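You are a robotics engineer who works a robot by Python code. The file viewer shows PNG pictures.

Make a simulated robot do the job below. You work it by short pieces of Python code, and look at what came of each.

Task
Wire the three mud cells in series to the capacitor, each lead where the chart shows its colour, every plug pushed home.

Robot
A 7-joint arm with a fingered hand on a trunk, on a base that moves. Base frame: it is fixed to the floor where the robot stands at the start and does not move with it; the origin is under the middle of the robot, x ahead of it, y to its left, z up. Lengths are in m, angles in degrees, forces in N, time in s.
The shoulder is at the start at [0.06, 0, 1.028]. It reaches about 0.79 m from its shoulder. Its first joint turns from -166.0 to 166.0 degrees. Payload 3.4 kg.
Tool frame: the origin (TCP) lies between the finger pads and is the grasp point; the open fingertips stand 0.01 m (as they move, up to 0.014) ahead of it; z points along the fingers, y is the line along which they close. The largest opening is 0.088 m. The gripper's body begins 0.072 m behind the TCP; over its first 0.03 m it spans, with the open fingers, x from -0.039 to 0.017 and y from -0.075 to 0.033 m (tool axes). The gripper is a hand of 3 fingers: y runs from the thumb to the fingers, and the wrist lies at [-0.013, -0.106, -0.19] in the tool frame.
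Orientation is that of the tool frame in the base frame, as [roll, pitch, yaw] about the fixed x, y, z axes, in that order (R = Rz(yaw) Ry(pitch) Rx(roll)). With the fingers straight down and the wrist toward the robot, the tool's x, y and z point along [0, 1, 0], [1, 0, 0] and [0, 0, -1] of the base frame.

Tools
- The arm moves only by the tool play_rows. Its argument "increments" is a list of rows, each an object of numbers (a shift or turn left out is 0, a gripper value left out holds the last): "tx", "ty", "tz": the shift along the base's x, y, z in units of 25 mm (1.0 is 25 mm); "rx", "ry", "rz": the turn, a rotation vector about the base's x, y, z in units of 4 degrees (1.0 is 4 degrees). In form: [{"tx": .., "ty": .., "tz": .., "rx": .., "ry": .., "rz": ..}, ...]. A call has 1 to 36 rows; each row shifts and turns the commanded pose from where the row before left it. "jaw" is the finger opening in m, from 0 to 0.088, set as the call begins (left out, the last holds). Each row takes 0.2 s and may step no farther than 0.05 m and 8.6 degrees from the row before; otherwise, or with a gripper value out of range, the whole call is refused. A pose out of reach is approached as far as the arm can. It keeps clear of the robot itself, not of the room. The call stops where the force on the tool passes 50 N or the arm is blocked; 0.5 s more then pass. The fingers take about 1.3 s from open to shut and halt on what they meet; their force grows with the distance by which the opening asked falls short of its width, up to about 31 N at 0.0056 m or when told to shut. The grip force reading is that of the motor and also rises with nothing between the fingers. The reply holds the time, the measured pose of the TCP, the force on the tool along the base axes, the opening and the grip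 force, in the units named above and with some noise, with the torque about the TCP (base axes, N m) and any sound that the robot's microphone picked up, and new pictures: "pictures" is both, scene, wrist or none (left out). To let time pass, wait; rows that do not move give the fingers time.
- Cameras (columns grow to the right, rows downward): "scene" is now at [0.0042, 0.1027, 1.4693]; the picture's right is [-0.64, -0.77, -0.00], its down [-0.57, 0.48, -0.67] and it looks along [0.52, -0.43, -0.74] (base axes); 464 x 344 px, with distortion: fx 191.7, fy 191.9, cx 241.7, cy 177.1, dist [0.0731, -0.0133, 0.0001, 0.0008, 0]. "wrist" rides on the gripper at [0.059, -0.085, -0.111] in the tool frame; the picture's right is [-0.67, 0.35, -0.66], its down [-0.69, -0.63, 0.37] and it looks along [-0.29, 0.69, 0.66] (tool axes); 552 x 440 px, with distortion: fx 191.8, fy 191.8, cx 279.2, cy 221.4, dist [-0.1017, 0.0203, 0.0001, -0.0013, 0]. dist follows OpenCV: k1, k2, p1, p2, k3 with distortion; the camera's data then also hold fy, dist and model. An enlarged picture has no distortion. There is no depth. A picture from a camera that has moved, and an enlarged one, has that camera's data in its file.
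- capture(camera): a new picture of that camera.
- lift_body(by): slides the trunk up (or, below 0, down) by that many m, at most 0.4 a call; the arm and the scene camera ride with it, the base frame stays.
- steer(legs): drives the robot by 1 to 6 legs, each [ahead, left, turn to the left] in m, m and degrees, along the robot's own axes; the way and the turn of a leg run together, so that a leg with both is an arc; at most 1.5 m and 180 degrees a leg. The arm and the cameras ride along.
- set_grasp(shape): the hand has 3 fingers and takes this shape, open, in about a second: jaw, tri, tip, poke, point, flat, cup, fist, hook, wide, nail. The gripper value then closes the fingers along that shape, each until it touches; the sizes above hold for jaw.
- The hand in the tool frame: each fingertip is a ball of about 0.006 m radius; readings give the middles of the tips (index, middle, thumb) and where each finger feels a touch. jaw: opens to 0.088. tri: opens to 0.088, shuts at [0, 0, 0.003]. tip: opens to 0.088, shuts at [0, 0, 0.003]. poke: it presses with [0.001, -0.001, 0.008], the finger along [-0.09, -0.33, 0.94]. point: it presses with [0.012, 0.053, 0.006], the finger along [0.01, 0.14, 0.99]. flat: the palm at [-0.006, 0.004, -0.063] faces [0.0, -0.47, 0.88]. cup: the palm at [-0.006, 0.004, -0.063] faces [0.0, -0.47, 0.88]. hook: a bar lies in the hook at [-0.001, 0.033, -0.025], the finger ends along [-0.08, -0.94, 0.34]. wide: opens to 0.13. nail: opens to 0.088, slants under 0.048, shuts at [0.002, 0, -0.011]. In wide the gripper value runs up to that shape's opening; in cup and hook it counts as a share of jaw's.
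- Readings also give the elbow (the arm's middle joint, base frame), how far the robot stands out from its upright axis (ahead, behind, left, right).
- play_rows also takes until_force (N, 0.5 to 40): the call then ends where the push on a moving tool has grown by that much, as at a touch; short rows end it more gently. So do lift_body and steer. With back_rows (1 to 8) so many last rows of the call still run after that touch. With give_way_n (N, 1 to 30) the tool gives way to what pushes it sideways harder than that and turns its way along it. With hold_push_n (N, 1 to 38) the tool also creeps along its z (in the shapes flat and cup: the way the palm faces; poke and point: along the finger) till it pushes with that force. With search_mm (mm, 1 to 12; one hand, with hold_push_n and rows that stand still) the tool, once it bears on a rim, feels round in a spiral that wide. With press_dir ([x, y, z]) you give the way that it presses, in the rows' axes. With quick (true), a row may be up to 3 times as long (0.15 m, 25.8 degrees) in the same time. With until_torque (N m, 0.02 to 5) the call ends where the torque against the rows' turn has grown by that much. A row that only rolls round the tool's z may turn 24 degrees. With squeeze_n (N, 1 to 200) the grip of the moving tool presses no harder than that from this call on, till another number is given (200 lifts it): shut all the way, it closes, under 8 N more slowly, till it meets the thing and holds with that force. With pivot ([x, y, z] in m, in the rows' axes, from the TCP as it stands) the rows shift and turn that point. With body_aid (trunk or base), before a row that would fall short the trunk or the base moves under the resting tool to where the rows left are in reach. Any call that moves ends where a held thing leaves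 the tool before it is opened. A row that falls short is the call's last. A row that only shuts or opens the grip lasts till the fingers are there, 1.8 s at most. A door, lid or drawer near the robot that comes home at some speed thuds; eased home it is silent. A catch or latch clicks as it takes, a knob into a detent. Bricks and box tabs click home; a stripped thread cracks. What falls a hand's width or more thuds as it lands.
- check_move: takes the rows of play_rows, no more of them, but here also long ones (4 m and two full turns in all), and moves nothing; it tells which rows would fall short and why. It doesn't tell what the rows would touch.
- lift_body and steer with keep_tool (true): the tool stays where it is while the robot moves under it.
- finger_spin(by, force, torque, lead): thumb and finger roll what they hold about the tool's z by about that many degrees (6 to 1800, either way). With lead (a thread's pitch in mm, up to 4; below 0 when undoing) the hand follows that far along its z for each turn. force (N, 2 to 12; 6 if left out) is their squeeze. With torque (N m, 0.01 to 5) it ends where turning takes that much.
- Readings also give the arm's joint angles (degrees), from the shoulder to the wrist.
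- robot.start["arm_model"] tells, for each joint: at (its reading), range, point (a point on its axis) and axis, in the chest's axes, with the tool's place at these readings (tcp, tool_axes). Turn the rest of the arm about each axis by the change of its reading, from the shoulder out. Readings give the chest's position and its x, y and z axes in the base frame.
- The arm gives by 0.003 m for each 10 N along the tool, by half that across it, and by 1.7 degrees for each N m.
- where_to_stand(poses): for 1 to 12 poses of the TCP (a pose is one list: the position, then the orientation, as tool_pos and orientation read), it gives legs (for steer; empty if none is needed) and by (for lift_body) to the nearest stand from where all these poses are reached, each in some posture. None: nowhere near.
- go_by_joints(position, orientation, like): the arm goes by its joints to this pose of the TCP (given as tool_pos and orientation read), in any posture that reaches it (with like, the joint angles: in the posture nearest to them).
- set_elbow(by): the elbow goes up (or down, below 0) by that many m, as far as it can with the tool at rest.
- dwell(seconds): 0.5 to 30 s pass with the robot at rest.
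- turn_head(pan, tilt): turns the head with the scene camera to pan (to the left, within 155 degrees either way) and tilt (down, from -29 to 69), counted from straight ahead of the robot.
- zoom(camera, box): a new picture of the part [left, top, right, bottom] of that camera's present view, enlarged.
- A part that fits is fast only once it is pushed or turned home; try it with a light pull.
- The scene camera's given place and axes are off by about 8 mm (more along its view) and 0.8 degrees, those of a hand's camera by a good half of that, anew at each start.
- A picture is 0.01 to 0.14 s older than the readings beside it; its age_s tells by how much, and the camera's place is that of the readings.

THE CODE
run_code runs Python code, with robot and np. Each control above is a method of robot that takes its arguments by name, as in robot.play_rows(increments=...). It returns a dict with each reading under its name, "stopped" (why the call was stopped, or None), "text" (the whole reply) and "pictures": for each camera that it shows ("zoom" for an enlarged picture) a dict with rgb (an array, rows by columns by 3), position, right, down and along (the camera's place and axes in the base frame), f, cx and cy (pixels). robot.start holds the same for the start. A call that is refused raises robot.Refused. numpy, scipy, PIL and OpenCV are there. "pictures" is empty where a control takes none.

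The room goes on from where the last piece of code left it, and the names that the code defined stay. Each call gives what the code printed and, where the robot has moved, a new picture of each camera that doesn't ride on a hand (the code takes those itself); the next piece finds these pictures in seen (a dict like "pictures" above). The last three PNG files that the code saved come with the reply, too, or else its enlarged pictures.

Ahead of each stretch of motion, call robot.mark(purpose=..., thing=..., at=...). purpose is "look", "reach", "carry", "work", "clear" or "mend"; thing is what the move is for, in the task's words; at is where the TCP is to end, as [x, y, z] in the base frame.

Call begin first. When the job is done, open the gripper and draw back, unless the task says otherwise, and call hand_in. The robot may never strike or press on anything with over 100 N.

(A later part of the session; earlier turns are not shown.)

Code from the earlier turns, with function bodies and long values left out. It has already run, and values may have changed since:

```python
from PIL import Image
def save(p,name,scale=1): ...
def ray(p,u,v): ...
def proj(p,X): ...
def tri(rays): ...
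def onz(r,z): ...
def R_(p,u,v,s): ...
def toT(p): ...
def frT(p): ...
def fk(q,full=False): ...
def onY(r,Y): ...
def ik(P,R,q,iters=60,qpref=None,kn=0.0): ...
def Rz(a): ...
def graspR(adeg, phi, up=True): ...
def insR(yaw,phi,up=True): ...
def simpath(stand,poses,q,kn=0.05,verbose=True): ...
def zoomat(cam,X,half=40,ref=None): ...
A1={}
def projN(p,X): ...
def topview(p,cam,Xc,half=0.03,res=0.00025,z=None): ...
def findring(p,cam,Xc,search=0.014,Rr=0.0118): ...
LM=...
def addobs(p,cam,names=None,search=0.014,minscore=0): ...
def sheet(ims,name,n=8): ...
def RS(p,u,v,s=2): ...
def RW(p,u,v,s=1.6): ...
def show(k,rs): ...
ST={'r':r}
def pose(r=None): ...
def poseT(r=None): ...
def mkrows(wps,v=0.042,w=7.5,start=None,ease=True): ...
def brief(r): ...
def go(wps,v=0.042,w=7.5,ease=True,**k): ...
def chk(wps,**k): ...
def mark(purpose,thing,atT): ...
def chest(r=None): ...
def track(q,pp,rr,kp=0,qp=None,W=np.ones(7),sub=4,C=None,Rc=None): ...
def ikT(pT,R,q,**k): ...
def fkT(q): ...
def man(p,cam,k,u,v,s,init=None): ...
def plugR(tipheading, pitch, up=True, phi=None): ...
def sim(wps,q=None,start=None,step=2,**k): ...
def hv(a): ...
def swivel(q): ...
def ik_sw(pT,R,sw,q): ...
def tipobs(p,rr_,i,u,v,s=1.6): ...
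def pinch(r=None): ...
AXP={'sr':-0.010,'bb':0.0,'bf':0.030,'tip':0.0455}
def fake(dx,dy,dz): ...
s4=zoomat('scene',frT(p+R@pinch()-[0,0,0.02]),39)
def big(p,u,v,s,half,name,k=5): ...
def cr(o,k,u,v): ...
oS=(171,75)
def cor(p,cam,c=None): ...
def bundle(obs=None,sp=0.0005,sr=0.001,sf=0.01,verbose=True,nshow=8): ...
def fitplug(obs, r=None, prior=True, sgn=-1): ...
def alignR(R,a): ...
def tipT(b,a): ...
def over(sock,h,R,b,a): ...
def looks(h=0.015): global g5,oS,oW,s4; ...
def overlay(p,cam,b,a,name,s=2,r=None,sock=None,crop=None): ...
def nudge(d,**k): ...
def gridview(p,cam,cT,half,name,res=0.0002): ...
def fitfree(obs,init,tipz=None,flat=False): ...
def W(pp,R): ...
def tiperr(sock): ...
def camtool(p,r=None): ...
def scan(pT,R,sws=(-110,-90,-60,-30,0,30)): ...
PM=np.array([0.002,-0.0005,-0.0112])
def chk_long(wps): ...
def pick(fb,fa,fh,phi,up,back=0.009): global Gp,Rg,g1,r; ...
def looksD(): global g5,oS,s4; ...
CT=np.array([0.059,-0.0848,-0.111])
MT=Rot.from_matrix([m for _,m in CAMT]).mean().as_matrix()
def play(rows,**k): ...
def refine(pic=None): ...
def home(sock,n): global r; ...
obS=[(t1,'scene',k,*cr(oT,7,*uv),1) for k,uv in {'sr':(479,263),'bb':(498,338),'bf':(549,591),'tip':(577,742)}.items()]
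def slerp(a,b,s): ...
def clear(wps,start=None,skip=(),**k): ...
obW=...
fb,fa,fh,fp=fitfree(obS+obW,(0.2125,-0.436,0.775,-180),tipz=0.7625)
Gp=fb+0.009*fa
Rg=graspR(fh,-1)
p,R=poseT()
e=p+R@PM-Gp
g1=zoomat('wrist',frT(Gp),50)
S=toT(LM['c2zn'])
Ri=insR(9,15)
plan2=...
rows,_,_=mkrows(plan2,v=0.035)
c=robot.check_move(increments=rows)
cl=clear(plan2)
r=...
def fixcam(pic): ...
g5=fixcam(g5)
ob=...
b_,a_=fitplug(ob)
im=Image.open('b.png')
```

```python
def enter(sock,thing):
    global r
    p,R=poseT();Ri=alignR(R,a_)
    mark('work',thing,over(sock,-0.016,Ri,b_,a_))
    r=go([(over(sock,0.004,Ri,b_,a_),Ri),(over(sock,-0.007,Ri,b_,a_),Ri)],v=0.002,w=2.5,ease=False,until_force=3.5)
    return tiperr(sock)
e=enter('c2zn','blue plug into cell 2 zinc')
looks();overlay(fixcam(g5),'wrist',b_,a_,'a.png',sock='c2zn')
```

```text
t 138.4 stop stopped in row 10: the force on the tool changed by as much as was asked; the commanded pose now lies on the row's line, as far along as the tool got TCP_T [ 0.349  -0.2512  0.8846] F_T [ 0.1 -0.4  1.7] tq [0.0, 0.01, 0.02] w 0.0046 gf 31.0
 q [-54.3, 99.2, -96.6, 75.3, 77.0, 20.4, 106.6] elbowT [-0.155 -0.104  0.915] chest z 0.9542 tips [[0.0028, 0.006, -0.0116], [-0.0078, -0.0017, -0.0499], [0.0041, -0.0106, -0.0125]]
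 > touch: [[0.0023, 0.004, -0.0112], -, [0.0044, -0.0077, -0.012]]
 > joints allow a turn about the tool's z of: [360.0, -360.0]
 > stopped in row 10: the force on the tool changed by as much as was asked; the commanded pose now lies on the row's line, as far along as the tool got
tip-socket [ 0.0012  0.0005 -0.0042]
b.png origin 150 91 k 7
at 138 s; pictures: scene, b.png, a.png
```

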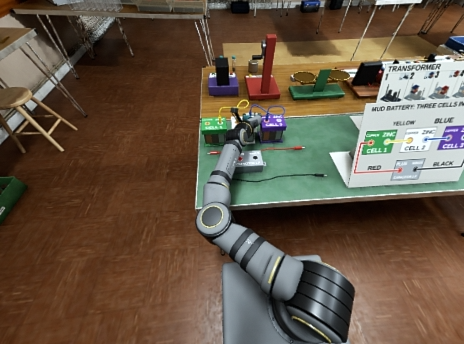

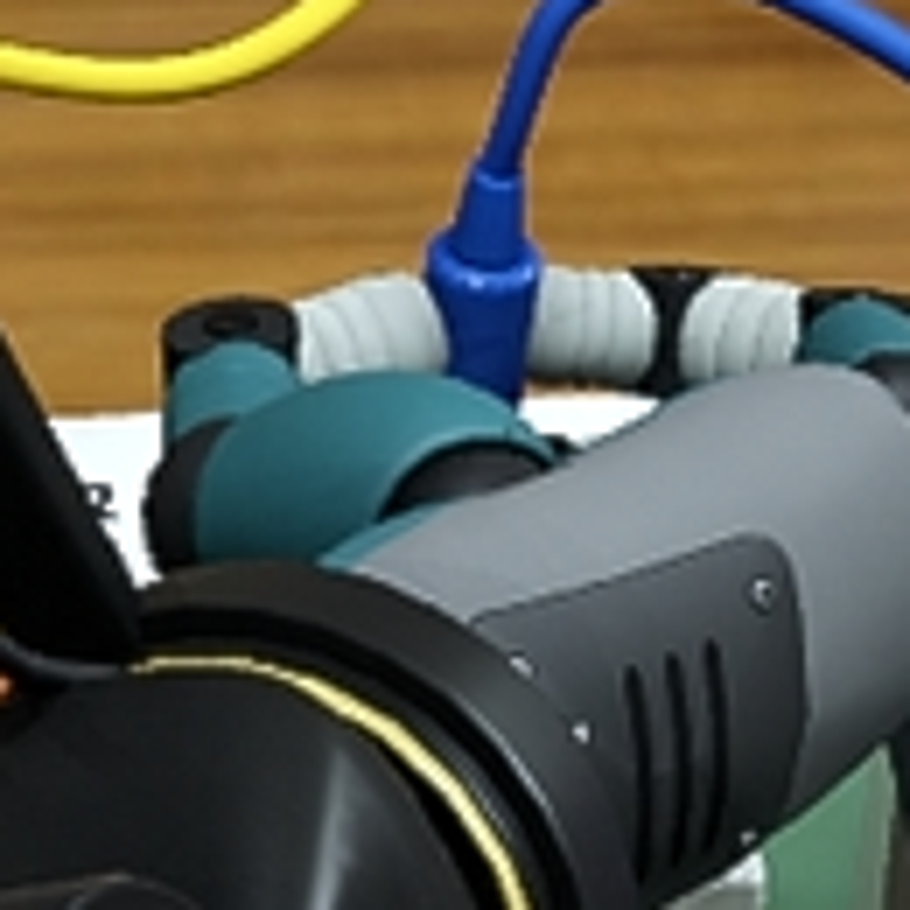

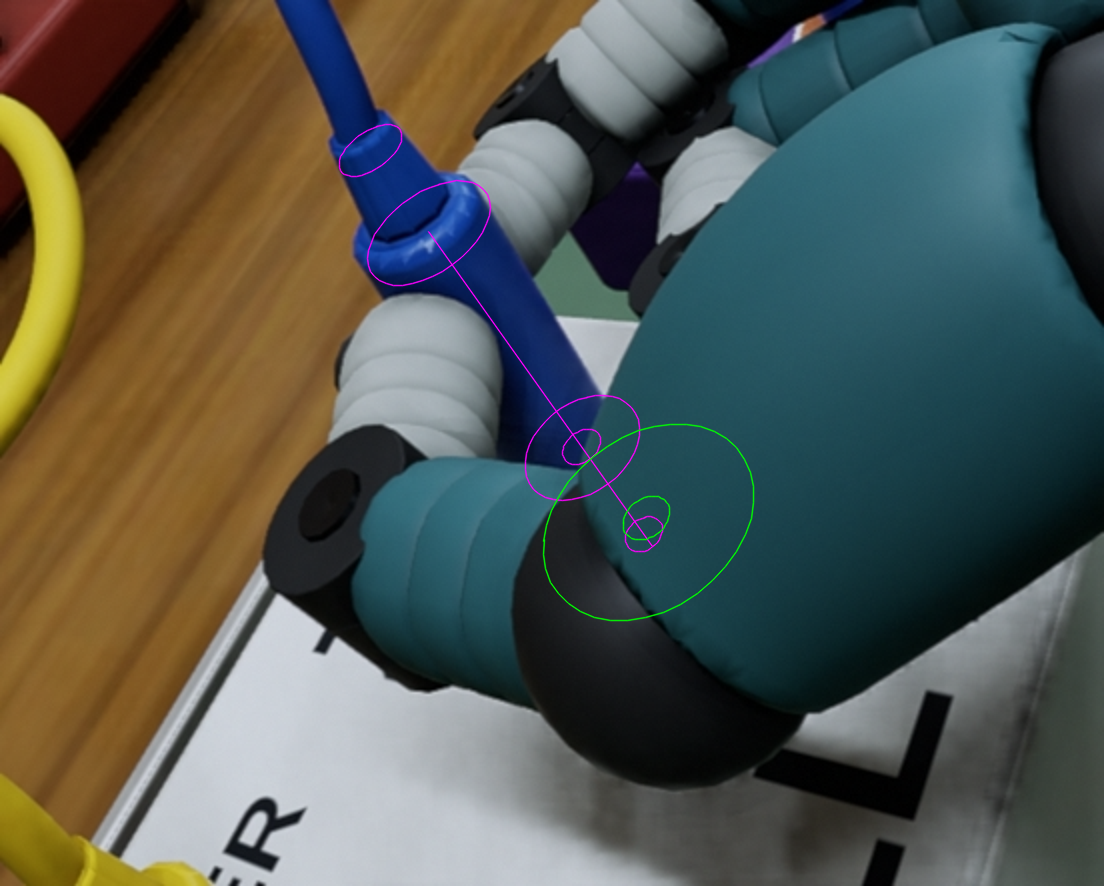

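```python
g5=fixcam(g5)
ob=[(g5,'wrist','sr',361,135,2),(g5,'wrist','bb',417,222,2)]+[(g5,'wrist','edge',*uv,2) for uv in[(495,218),(550,308),(602,393),(382,296)]]
ob+=[(s4,'scene','sr',*cr(oS,7,498,175),1),(s4,'scene','bb',*cr(oS,7,485,260),1),(s4,'scene','edge',*cr(oS,7,522,398),1)]
b_,a_=fitplug(ob);print(S);overlay(g5,'wrist',b_,a_,'a.png',sock='c2zn')
overlay(s4,'scene',b_,a_,'b.png',s=6,sock='c2zn');im=Image.open('b.png');im.crop((oS[0]*6,oS[1]*6,oS[0]*6+780,oS[1]*6+780)).save('b.png')
```

```text
back [ 0.0112 -0.0016 -0.0139] axis [-0.9623 -0.0383  0.2694] phi 15.6 side -2.2 pinch from back 0.008 off [-0.0001 -0.0004 -0.0002] cost 1.4 | axis_T [-0.0246  0.0817 -0.9964] tip_T [ 0.3376 -0.2481  0.8534]
[ 0.3374 -0.2525  0.8561]
at 138 s; pictures: a.png, b.png
```

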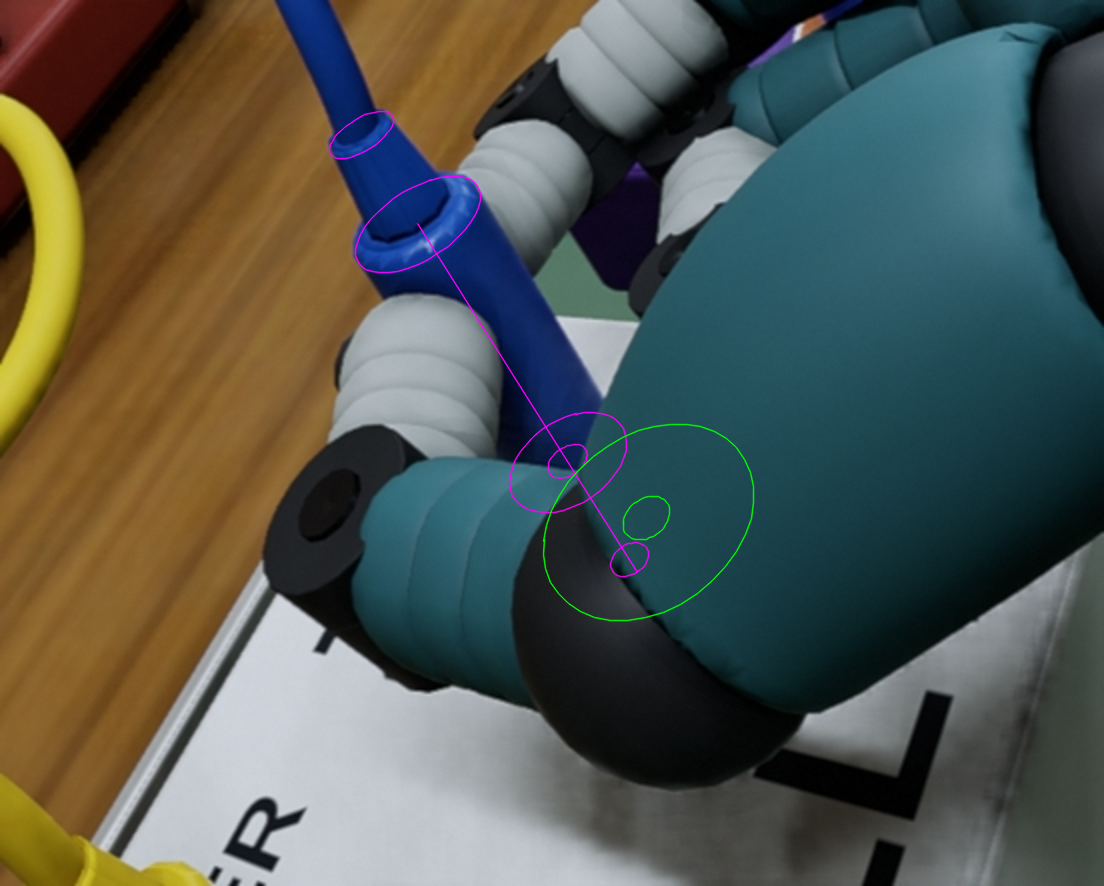

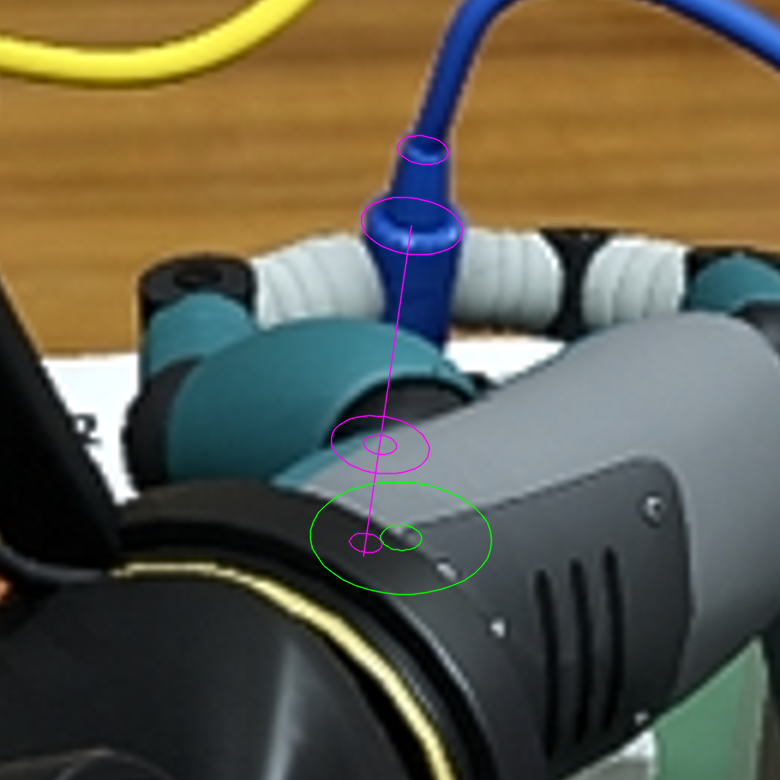

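```python
g6=fixcam(zoomat('wrist',frT((0.335,-0.215,0.856)),110));save(g6,'a.png',1.6)
cT=frT((0.337,-0.22,0.8561))
A,_=topview(g6,'wrist',cT,half=0.06,res=0.0002);B,_=topview(A1['cells'],'scene',cT,half=0.06,res=0.0002)
Image.fromarray(np.hstack([A,((A.astype(int)+B)//2).astype(np.uint8)])).save('b.png')
print(ST['r']['raw_pos'],ST['r']['tool_pos'],toT(cor(g6,'wrist')['position']))
```

```text
[0.6779, -0.3694, 0.8843] [np.float64(0.677249295196102), np.float64(-0.3694090863972357), np.float64(0.884566450677925)] [ 0.2402 -0.1807  0.9806]
at 138 s; pictures: a.png, b.png
```

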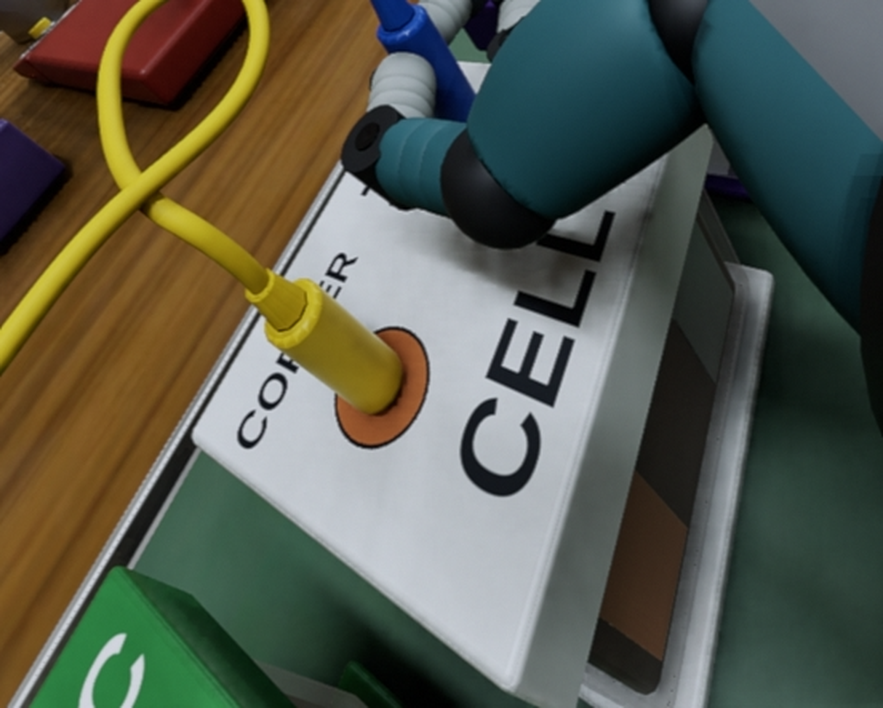

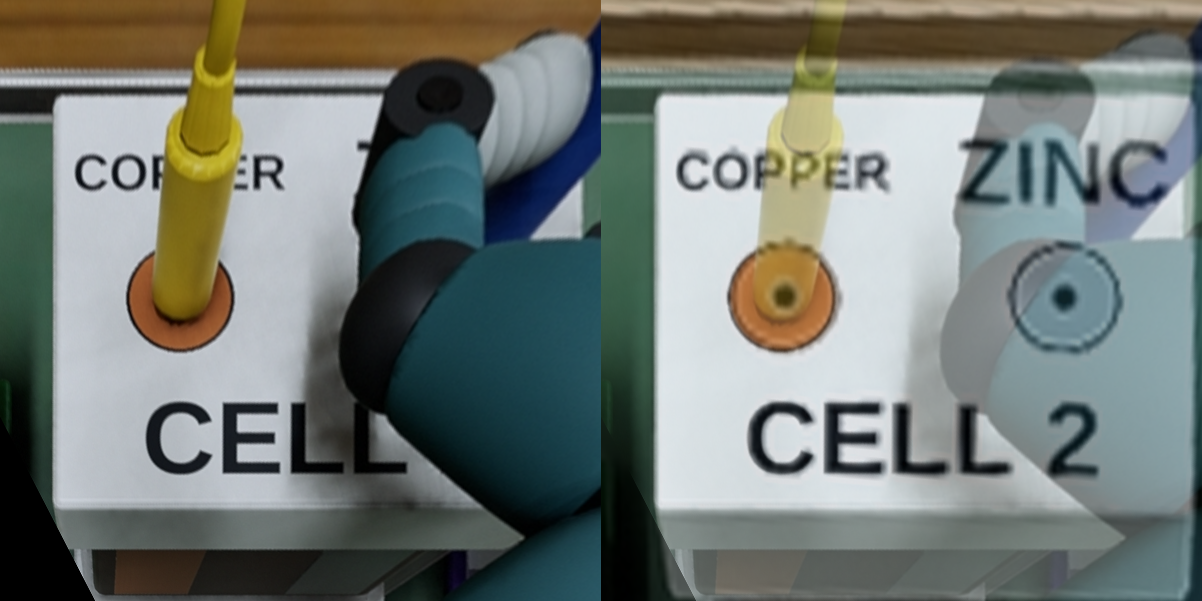

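```python
mark('mend','blue plug into cell 2 zinc',toT(pose()[0])+[0,-0.003,0.004])
r=play([nudge([0,-0.0005,0.003]),nudge([0,-0.0025,0.001])])
tiperr('c2zn');looks();g5=fixcam(g5);overlay(g5,'wrist',b_,a_,'a.png',sock='c2zn')
```

```text
t 139.3 stop None TCP_T [ 0.3487 -0.2519  0.8892] F_T [ 0.1 -0.4  0.4] tq [0.02, -0.04, 0.01] w 0.0046 gf 31.0
 q [-54.3, 98.4, -96.3, 75.6, 77.3, 20.2, 105.5] elbowT [-0.152 -0.105  0.922] chest z 0.9542 tips [[0.0028, 0.006, -0.0116], [-0.0078, -0.0017, -0.0499], [0.0041, -0.0106, -0.0125]]
 > touch: [[0.0036, 0.0027, -0.0111], -, [0.0033, -0.0079, -0.0118]]
 > joints allow a turn about the tool's z of: [360.0, -360.0]
tip-socket [-0.0001  0.0038  0.002 ]
b.png origin 150 91 k 7
at 139 s; pictures: scene, b.png, a.png
```

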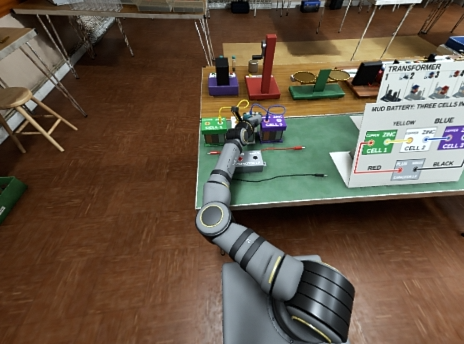

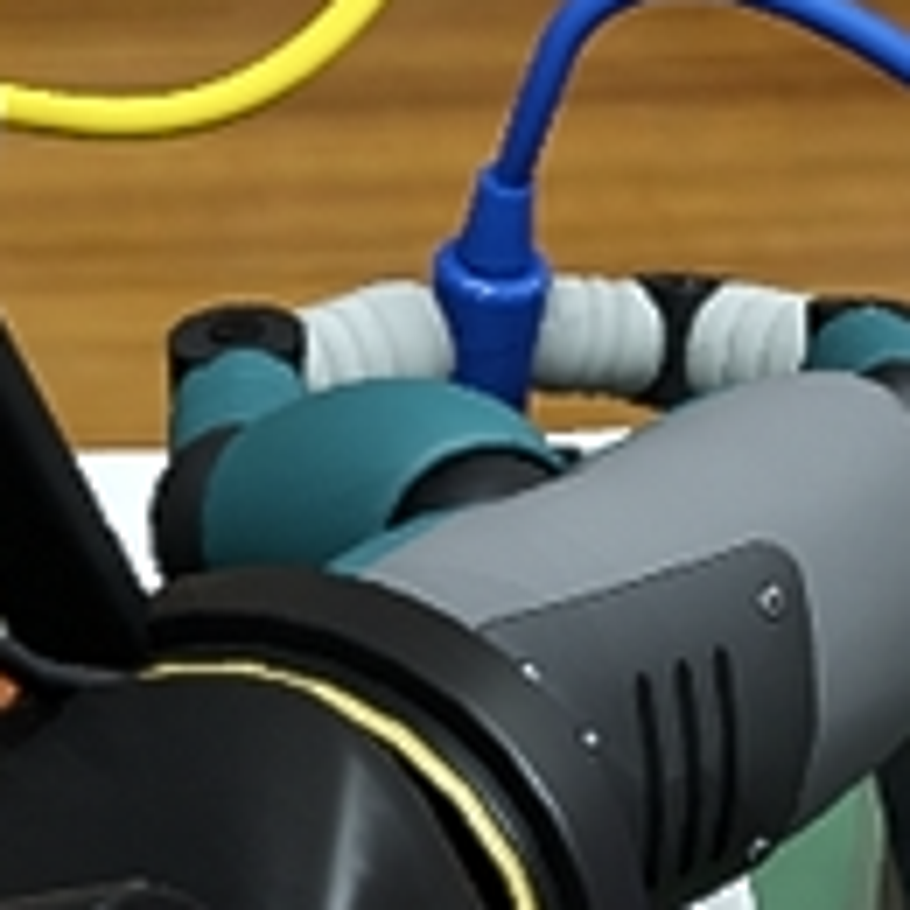

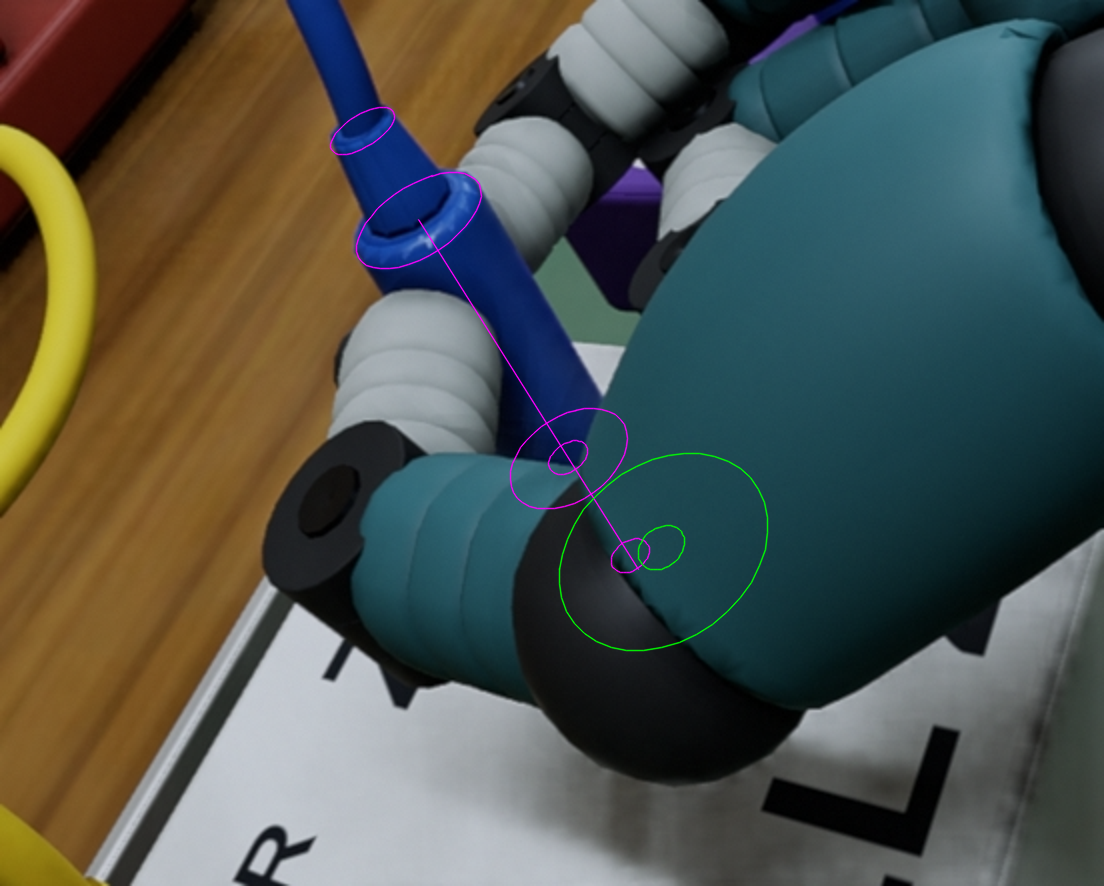

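```python
p,R=poseT();Ri=alignR(R,a_)
r=go([(over('c2zn',0.002,Ri,b_,a_),Ri)],v=0.003,w=2.5,ease=False)
e=tiperr('c2zn');looks();g5=fixcam(g5);overlay(g5,'wrist',b_,a_,'a.png',sock='c2zn')
overlay(s4,'scene',b_,a_,'b.png',s=6,sock='c2zn');im=Image.open('b.png');im.crop((oS[0]*6,oS[1]*6,oS[0]*6+780,oS[1]*6+780)).save('b.png')
```

```text
t 140.2 stop None TCP_T [ 0.3478 -0.2529  0.889 ] F_T [0.  0.4 0.2] tq [0.01, 0.0, 0.0] w 0.0046 gf 31.1
 q [-54.5, 102.4, -98.9, 75.8, 74.6, 19.1, 108.9] elbowT [-0.154 -0.105  0.907] chest z 0.9542 tips [[0.0028, 0.006, -0.0116], [-0.0078, -0.0017, -0.0499], [0.0029, -0.0113, -0.0116]]
 > touch: [[0.0033, 0.0034, -0.0111], -, [0.0033, -0.0089, -0.0121]]
 > joints allow a turn about the tool's z of: [360.0, -360.0]
tip-socket [-0.0002  0.0001  0.0013]
b.png origin 150 91 k 7
at 140 s; pictures: scene, a.png, b.png
```

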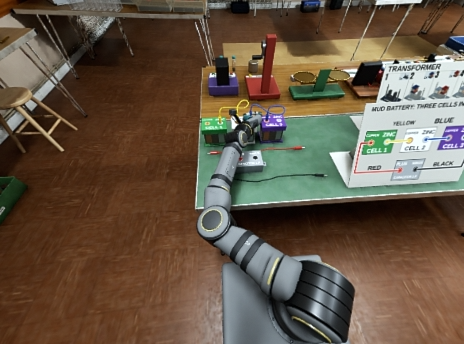

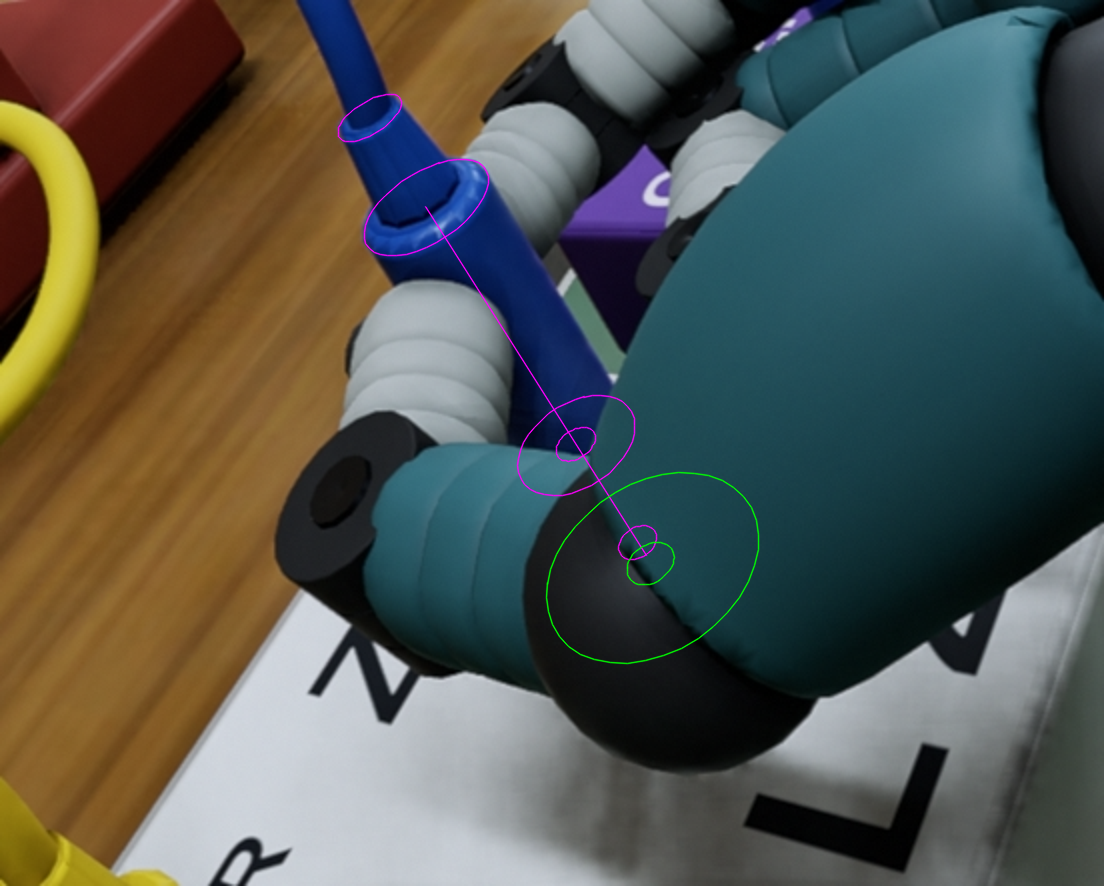

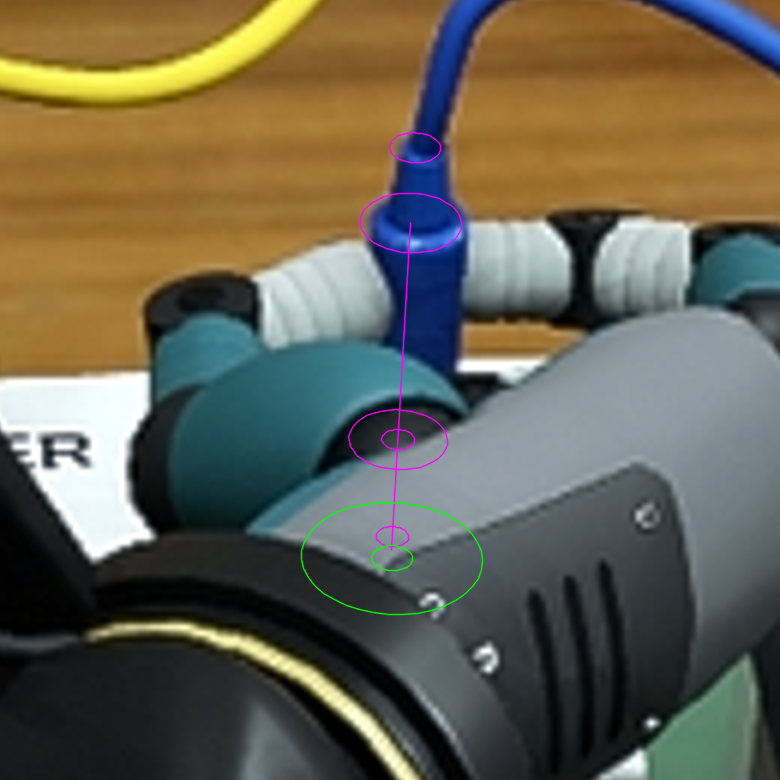

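```python
mark('work','blue plug into cell 2 zinc',over('c2zn',-0.016,Ri,b_,a_))
r=play([nudge([0,0.001,-0.0005])]+[nudge([0,0,-0.0017])]*5,until_force=3.5)
e=tiperr('c2zn');looks();g5=fixcam(g5);overlay(g5,'wrist',b_,a_,'a.png',sock='c2zn')
overlay(s4,'scene',b_,a_,'b.png',s=6,sock='c2zn');im=Image.open('b.png');im.crop((oS[0]*6,oS[1]*6,oS[0]*6+780,oS[1]*6+780)).save('b.png')
```

```text
t 142.0 stop None TCP_T [ 0.3482 -0.254   0.8809] F_T [0.6 0.2 1.6] tq [0.03, 0.01, 0.0] w 0.0046 gf 30.6
 q [-54.3, 103.7, -99.1, 75.4, 74.2, 18.8, 110.6] elbowT [-0.154 -0.106  0.895] chest z 0.9542 tips [[0.0028, 0.006, -0.0116], [-0.0078, -0.0017, -0.0499], [0.0029, -0.0113, -0.0116]]
 > touch: [[0.0027, 0.0028, -0.0101], -, [0.0031, -0.0083, -0.0125]]
 > joints allow a turn about the tool's z of: [360.0, -360.0]
tip-socket [ 0.0002 -0.0009 -0.0067]
b.png origin 150 91 k 7
at 142 s; pictures: scene, a.png, b.png
```

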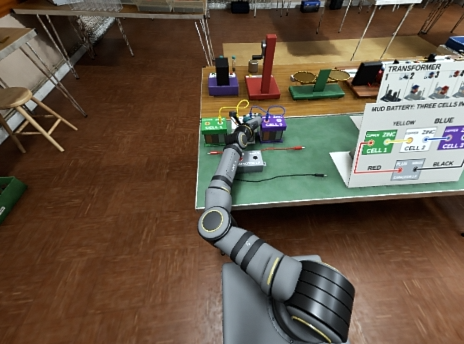

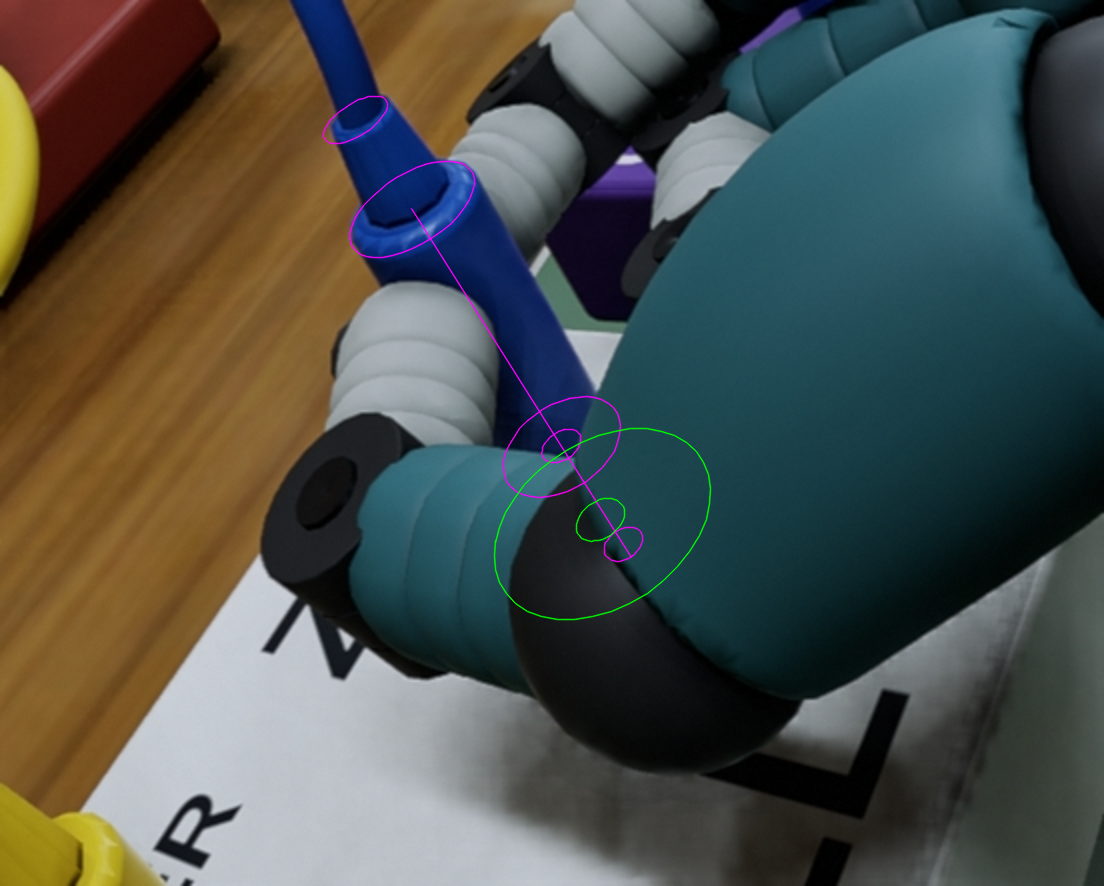

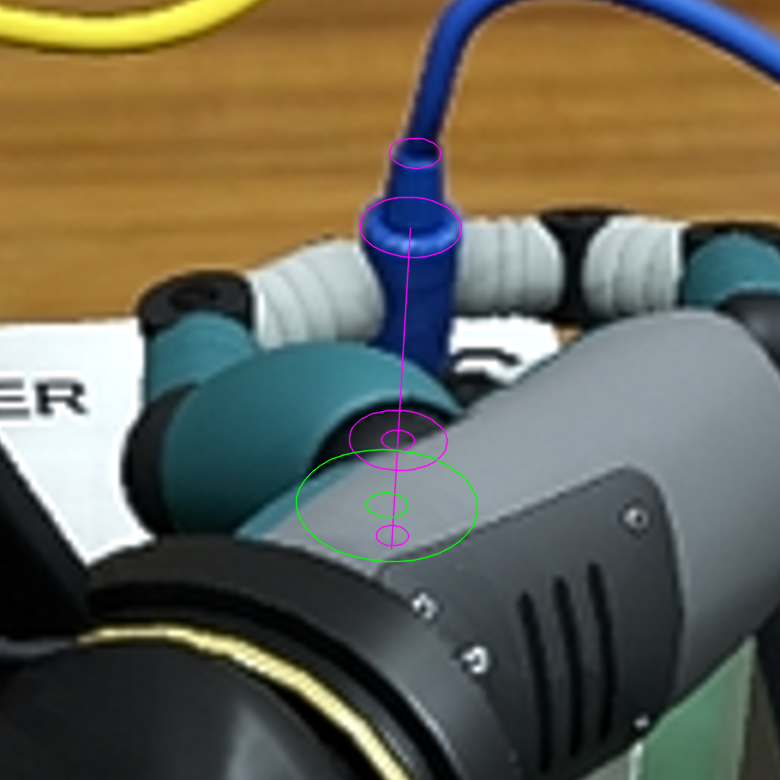

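```python
def home(sock,n):
    global r
    r=play([nudge([0,0,-0.002])]*n+[{},{}],until_force=19);tiperr(sock)
    if 'snap' in r['text']:
        fz=r['wrist_force'][2];d=(fz+4)*0.00064
        r=play([nudge([0,0,d/4])]*4+[{},{}]);tiperr(sock)
home('c2zn',8)
t1=zoomat('scene',frT((0.17,-0.3,0.766)),85);gv=gridview(t1,'scene',(0.16,-0.3,0.766),0.28,'a.png',res=0.0005)
```

```text
t 144.2 stop None TCP_T [ 0.3487 -0.2537  0.8685] F_T [ 2.8 -0.7  9.9] tq [0.03, 0.09, 0.01] w 0.0047 gf 30.7
 q [-54.3, 104.5, -97.6, 74.8, 70.9, 17.4, 114.4] elbowT [-0.157 -0.105  0.894] chest z 0.9552 tips [[0.0028, 0.006, -0.0116], [-0.0078, -0.0017, -0.0499], [0.0029, -0.0113, -0.0116]]
 > mean force: [1.51, -1.45, 9.65]
 > touch: [[0.0028, 0.0042, -0.0104], -, [0.0028, -0.0076, -0.0112]]
 > joints allow a turn about the tool's z of: [360.0, -20.0]
 > heard: snap
tip-socket [ 0.0008 -0.0008 -0.0192]
t 145.5 stop None TCP_T [ 0.3489 -0.2527  0.8719] F_T [ 0.2  0.9 -3.6] tq [0.09, -0.08, -0.05] w 0.0041 gf 30.8
 q [-54.4, 103.7, -97.3, 75.0, 70.8, 17.5, 113.7] elbowT [-0.156 -0.104  0.899] chest z 0.9552 tips [[0.0028, 0.006, -0.0116], [-0.0078, -0.0017, -0.0499], [0.0018, -0.0107, -0.0118]]
 > mean force: [1.0, 0.86, -2.44]
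 > touch: [[0.003, 0.0039, -0.01], -, [0.0025, -0.0081, -0.012]]
 > joints allow a turn about the tool's z of: [360.0, -30.0]
tip-socket [ 0.0008  0.0003 -0.0158]
at 146 s; pictures: scene, a.png
```

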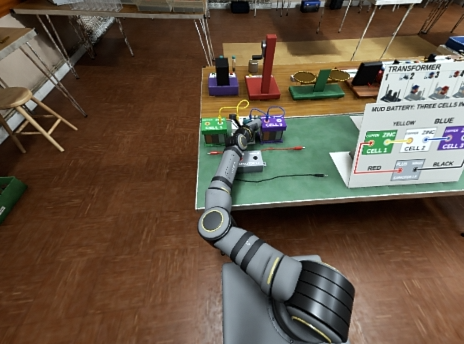

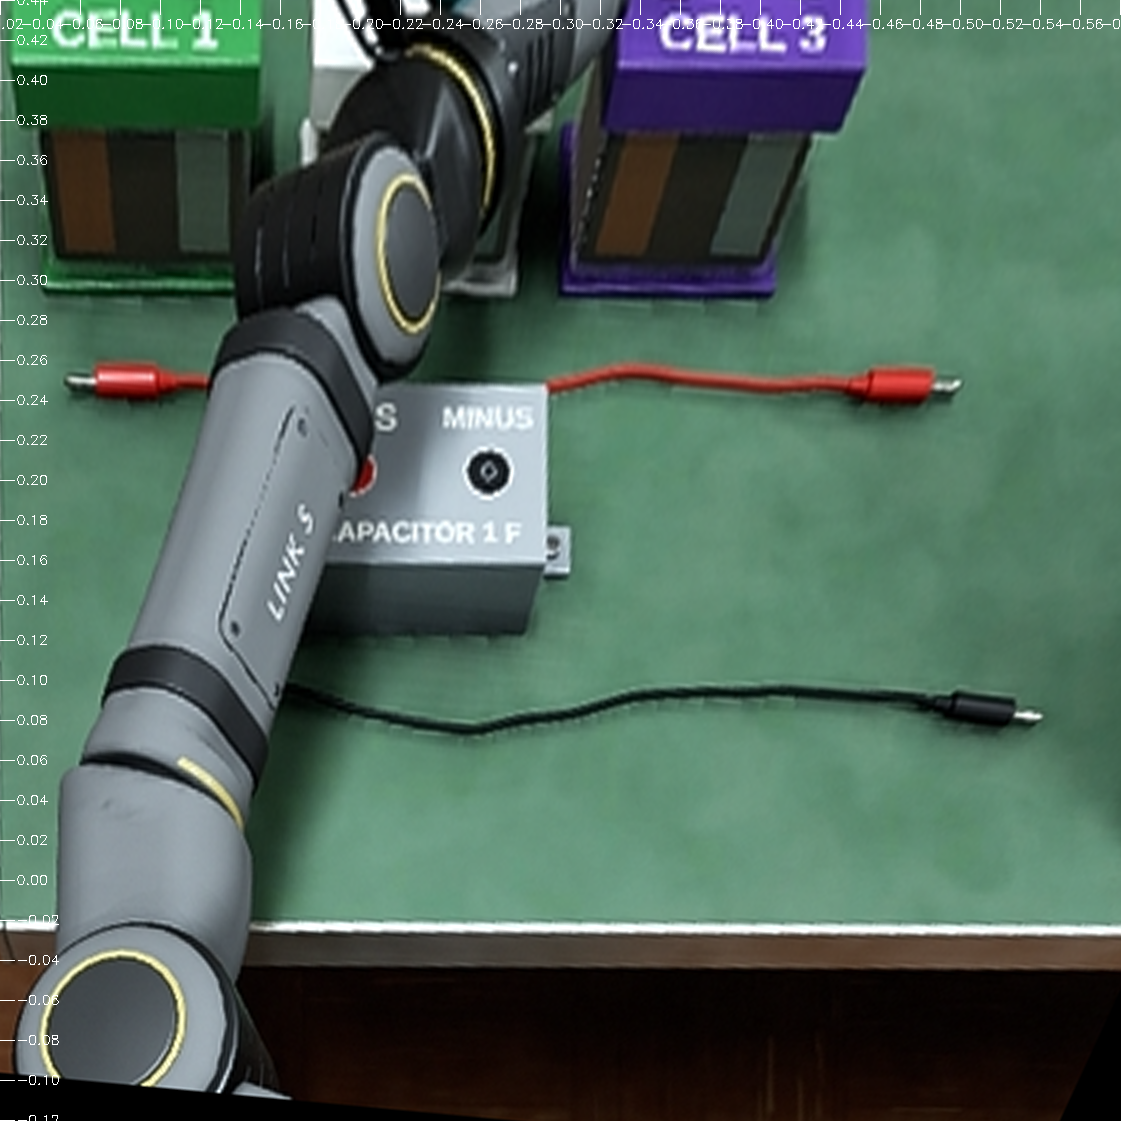

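```python
PLUGGED=['c1zn','c2cu','c3cu','c2zn'];pm=PM
XT=frT((0.248,-0.47,0.766));t1=zoomat('scene',XT,39);u,v=projN(cor(t1,'scene'),XT);big(t1,u,v,1,65,'a.png',7);oT=(int(u)-65,int(v)-65)
p,R=poseT();p1=p-0.04*R[:,2]+[0,0,0.004]
Gp=np.array([0.248,-0.464,0.766]);Rg=graspR(-90,22);S=toT(LM['plus']);Ri=insR(15,18)
plan=[(p1,R),W((0.24,-0.34,0.885),slerp(R,Rg,0.45)),W(Gp+[-0.004,0.012,0.03],Rg)]
plan2=[W(Gp+[0,0.003,0.03],Rg),W((0.22,-0.38,0.865),plugR(-115,25,phi=20)),W((0.185,-0.26,0.875),plugR(-150,70,phi=19)),W(S+[0,0,0.048],Ri)]
q1=sim(plan+[W(Gp,Rg)],step=4);clear(plan+[W(Gp,Rg)],skip=['c2zn'])
q2=sim(plan2+[W(S+[0,0,0.02],Ri)],q=q1,start=W(Gp,Rg),step=4);clear(plan2+[W(S+[0,0,0.02],Ri)],start=W(Gp,Rg))
GL=np.array([0.25,-0.090,0.766]);RgL=graspR(90,24,False);SL=toT(LM['c1cu']);RiL=insR(-25,22,False)
plan3=[W(S+[0,0,0.022]-0.04*Ri[:,2],Ri),W((0.15,-0.12,0.87),plugR(-150,35,phi=15)),W(GL+[-0.02,0,0.05],slerp(Ri,RgL,0.9)),W(GL,RgL)]
q3=sim(plan3,q=q2,start=W(S+[0,0,0.02],Ri),step=4);clear(plan3,start=W(S+[0,0,0.02],Ri))
plan4=[W(GL+[-0.004,0,0.03],RgL),W((0.25,-0.07,0.885),graspR(115,-15,False)),W((0.29,-0.06,0.915),graspR(145,-52,False)),W(SL+[0,0,0.048],RiL),W(SL+[0,0,0.02],RiL)]
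q4=sim(plan4,q=q3,start=W(GL,RgL),step=4);clear(plan4,start=W(GL,RgL))
chk_long(plan+[W(Gp,Rg)]+plan2+[W(S+[0,0,0.02],Ri)]+plan3+plan4)
```

```text
a.png origin 153 97 k 7
0 [-58 101 -94  81  72  15 108] tcp [ 0.34 -0.25  0.88] err 0 el [-0.17 -0.09  0.91] wr [ 0.13 -0.18  0.91]
4 [-61  64 -66 102  55 -14  83] tcp [ 0.28 -0.28  0.89] err 0 el [-0.19 -0.1   1.06] wr [ 0.08 -0.21  0.93]
8 [-51  45 -58 111  16 -20  77] tcp [ 0.25 -0.31  0.88] err 0 el [-0.18 -0.16  1.13] wr [ 0.05 -0.27  0.96]
12 [-30  33 -42 104 -22  -9  67] tcp [ 0.25 -0.35  0.87] err 0 el [-0.18 -0.23  1.16] wr [ 0.07 -0.33  1.  ]
16 [  7  31  -1  92 -43  11  43] tcp [ 0.24 -0.39  0.85] err 0 el [-0.17 -0.31  1.16] wr [ 0.11 -0.36  1.02]
20 [ 17  40   9  83 -45  20  21] tcp [ 0.24 -0.43  0.81] err 0 el [-0.14 -0.34  1.13] wr [ 0.13 -0.38  0.99]
24 [ 18  50   6  78 -48  16  19] tcp [ 0.25 -0.47  0.76] err 0 el [-0.12 -0.36  1.1 ] wr [ 0.14 -0.41  0.94]
clearance mm [(1, 'ip', 'table', 25), (3, 'pip', 'cell3', 19), (6, 'pip', 'table', 25), (8, 'ip', 'plug c2cu', 0), (8, 'mpip', 'cell2', 0)] rows 25
0 [ 20  48   8  78 -47  17  17] tcp [ 0.25 -0.47  0.77] err 0 el [-0.13 -0.36  1.11] wr [ 0.14 -0.41  0.95]
4 [ 21  37  14  83 -37  26  24] tcp [ 0.23 -0.42  0.84] err 0 el [-0.16 -0.35  1.14] wr [ 0.13 -0.38  1.03]
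8 [ 19  28  13  94 -25  23  48] tcp [ 0.21 -0.36  0.86] err 0 el [-0.19 -0.33  1.17] wr [ 0.1  -0.35  1.04]
12 [ -4  20  -8 109 -28   7  83] tcp [ 0.2  -0.3   0.86] err 0 el [-0.21 -0.29  1.19] wr [ 0.05 -0.31  1.02]
16 [-72  42 -68 124   6 -16 107] tcp [ 0.19 -0.25  0.87] err 0 el [-0.24 -0.13  1.14] wr [-0.   -0.22  0.96]
20 [-92  82 -74 120  46  -5 123] tcp [ 0.18 -0.19  0.84] err 0 el [-0.31 -0.03  0.98] wr [-0.03 -0.14  0.88]
21 [-92  85 -72 119  48  -6 124] tcp [ 0.18 -0.19  0.82] err 0 el [-0.31 -0.03  0.97] wr [-0.03 -0.14  0.87]
clearance mm [(1, 'ip', 'table', 0), (6, 'pip', 'table', 0), (7, 'mpip', 'cap', 22), (14, 'ip', 'cap', 22), (14, 'mmcp', 'cap', 22)] rows 22
0 [-95  83 -72 124  47  -7 124] tcp [ 0.16 -0.19  0.83] err 0 el [-0.32 -0.03  0.98] wr [-0.05 -0.14  0.87]
4 [-98  68 -79 124  34   5 113] tcp [ 0.14 -0.18  0.85] err 0 el [-0.33 -0.04  1.05] wr [-0.05 -0.12  0.94]
8 [-87  55 -76 101  20  38  92] tcp [ 0.15 -0.13  0.86] err 0 el [-0.28 -0.08  1.1 ] wr [ 0.02 -0.07  1.02]
12 [-77  45 -65  98  18  30  69] tcp [ 0.17 -0.1   0.85] err 0 el [-0.26 -0.11  1.13] wr [ 0.04 -0.09  1.03]
16 [-26  33  -9  99  16   1  31] tcp [ 0.21 -0.09  0.82] err 0 el [-0.18 -0.22  1.16] wr [ 0.07 -0.15  0.98]
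20 [-2 53 17 77  3 10 13] tcp [ 0.25 -0.09  0.75] err 0 el [-0.1  -0.27  1.09] wr [ 0.14 -0.18  0.92]
clearance mm [(-4, 'pip', 'cell1', 21), (1, 'ip', 'table', 21), (6, 'pip', 'table', 21), (7, 'mcp', 'cell1', 21), (7, 'mpip', 'cap', 0)] rows 21
0 [-2 50 17 78  3 11 14] tcp [ 0.25 -0.09  0.77] err 0 el [-0.11 -0.27  1.1 ] wr [ 0.14 -0.18  0.94]
4 [-11  43   9  73  -5  25  15] tcp [ 0.25 -0.08  0.84] err 0 el [-0.13 -0.25  1.12] wr [ 0.15 -0.15  1.02]
8 [-23  44   2  62 -21  37   6] tcp [ 0.25 -0.07  0.88] err 0 el [-0.14 -0.21  1.12] wr [ 0.14 -0.08  1.06]
12 [-27  44   0  61 -31  33  -7] tcp [ 0.27 -0.07  0.9 ] err 0 el [-0.15 -0.2   1.12] wr [ 0.13 -0.06  1.07]
16 [-37  45 -19  70 -49   8  -1] tcp [ 0.31 -0.07  0.91] err 0 el [-0.16 -0.17  1.12] wr [ 0.12 -0.08  1.03]
20 [-50  66 -53  66 -32 -14   2] tcp [ 0.35 -0.07  0.87] err 0 el [-0.15 -0.12  1.04] wr [ 0.15 -0.09  0.96]
clearance mm [(-4, 'pip', 'cell1', 0), (1, 'ip', 'table', 0), (6, 'mcp', 'cell1', 0), (6, 'pip', 'table', 0), (7, 'mmcp', 'cell1', 0)] rows 21
18 every row is in reach
at 146 s; pictures: scene, a.png
```

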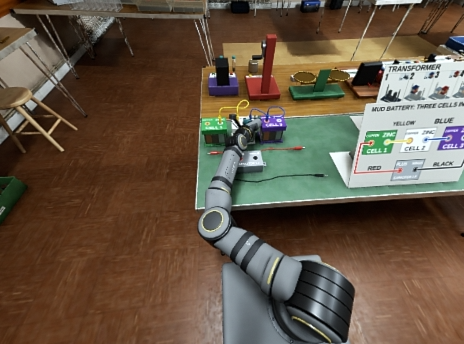

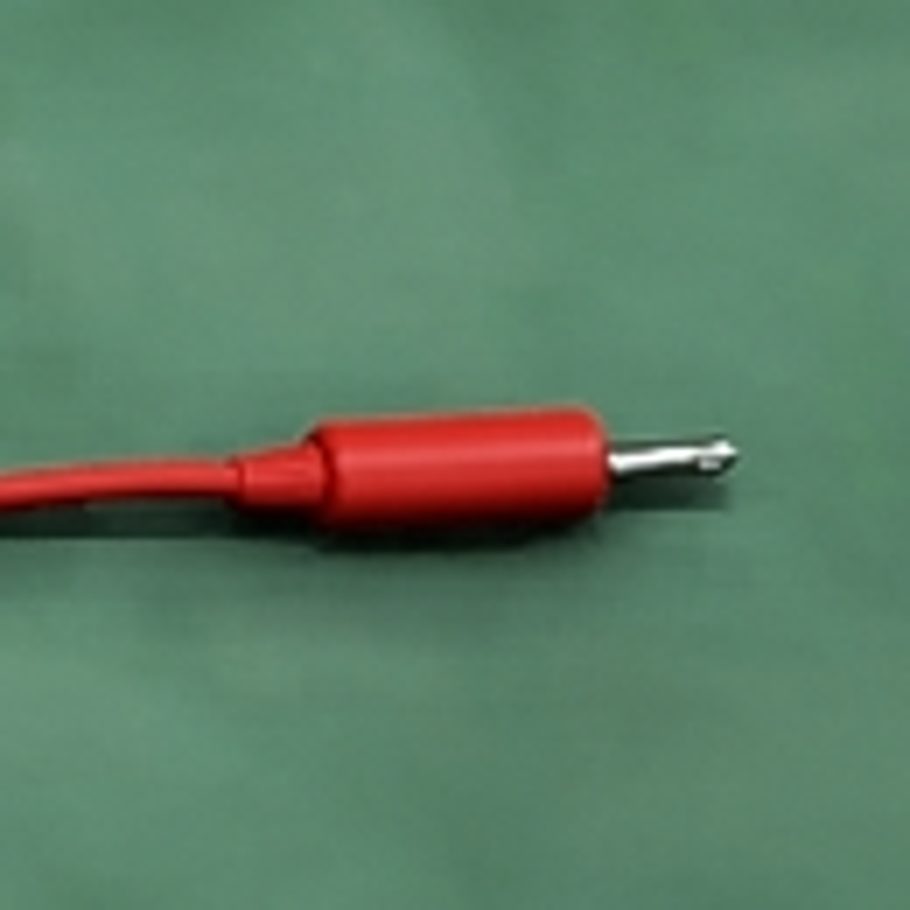

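```python
obS=[(t1,'scene',k,*cr(oT,7,*uv),1) for k,uv in {'sr':(232,482),'bb':(322,474),'bf':(600,462),'tip':(740,456)}.items()]
fb,fa,fh,fp=fitfree(obS,(0.248,-0.455,0.766,-90),flat=True)
Gp=fb+0.009*fa;Rg=graspR(fh,22)
plan=[(p1,R),W((0.23,-0.34,0.885),slerp(R,Rg,0.45)),W(Gp+[-0.010,0.006,0.026],Rg)]
rows,_,_=mkrows(plan);c=robot.check_move(increments=rows);print(c['text']);cl=clear(plan,skip=['c2zn'])
if c['text'].startswith('every') and cl>2:
    mark('clear','blue plug in cell 2 zinc',p1)
    r=play([{}],jaw=0.022)
    mark('reach','red lead, right plug',Gp-Rg@PM)
    r=go(plan)
    g1=fixcam(zoomat('wrist',frT(Gp+0.005*fa),50));save(g1,'a.png',2)
    t2=zoomat('scene',frT((0.30,-0.2,0.85)),55);save(t2,'b.png',2)
    for k in AXP:print(k,projN(cor(g1,'wrist'),frT(fb+fa*AXP[k]))*2)
```

```text
back [ 0.2471 -0.4544  0.766 ] heading -91.1 pitch -0.1 tip [ 0.2463 -0.5004  0.7661] cost 0.9
every row is in reach
fingertips at the last pose, as now bent (base frame): [[0.501, -0.521, 0.793], [0.495, -0.513, 0.832], [0.485, -0.514, 0.794]]
clearance mm [(8, 'ip', 'plug c2cu', 0), (8, 'mpip', 'cell2', 0), (12, 'ip', 'cell2', 0), (13, 'mpip', 'cell3', 0), (14, 'thenar', 'cell2', 0)] rows 22
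t 146.9 stop None TCP_T [ 0.3483 -0.2531  0.8724] F_T [-0.6  0.7  0.3] tq [-0.01, 0.01, 0.0] w 0.0238 gf 0.1
 q [-54.5, 103.6, -97.3, 75.1, 70.9, 17.4, 113.5] elbowT [-0.155 -0.107  0.897] chest z 0.9553 tips [[0.0019, 0.0166, -0.0105], [-0.0083, -0.0038, -0.0408], [0.0017, -0.0177, -0.0122]]
 > mean force: [0.3, 0.56, -1.53]
 > joints allow a turn about the tool's z of: [360.0, -30.0]
t 151.6 stop None TCP_T [ 0.237  -0.4645  0.7832] F_T [ 0.6 -0.4  0.4] tq [0.01, -0.01, 0.0] w 0.0232 gf 0.0
 q [19.1, 44.4, 8.0, 81.8, -48.8, 17.9, 20.1] elbowT [-0.137 -0.353  1.118] chest z 0.9552 tips [[0.0019, 0.0166, -0.0105], [-0.007, -0.0032, -0.0393], [0.0017, -0.0177, -0.0122]]
 > joints allow a turn about the tool's z of: [90.0, -60.0]
sr [428.9153 197.1855]
bb [483.8572 289.2031]
bf [630.5475 534.8825]
tip [699.3005 650.0311]
at 152 s; pictures: scene, a.png, b.png
```

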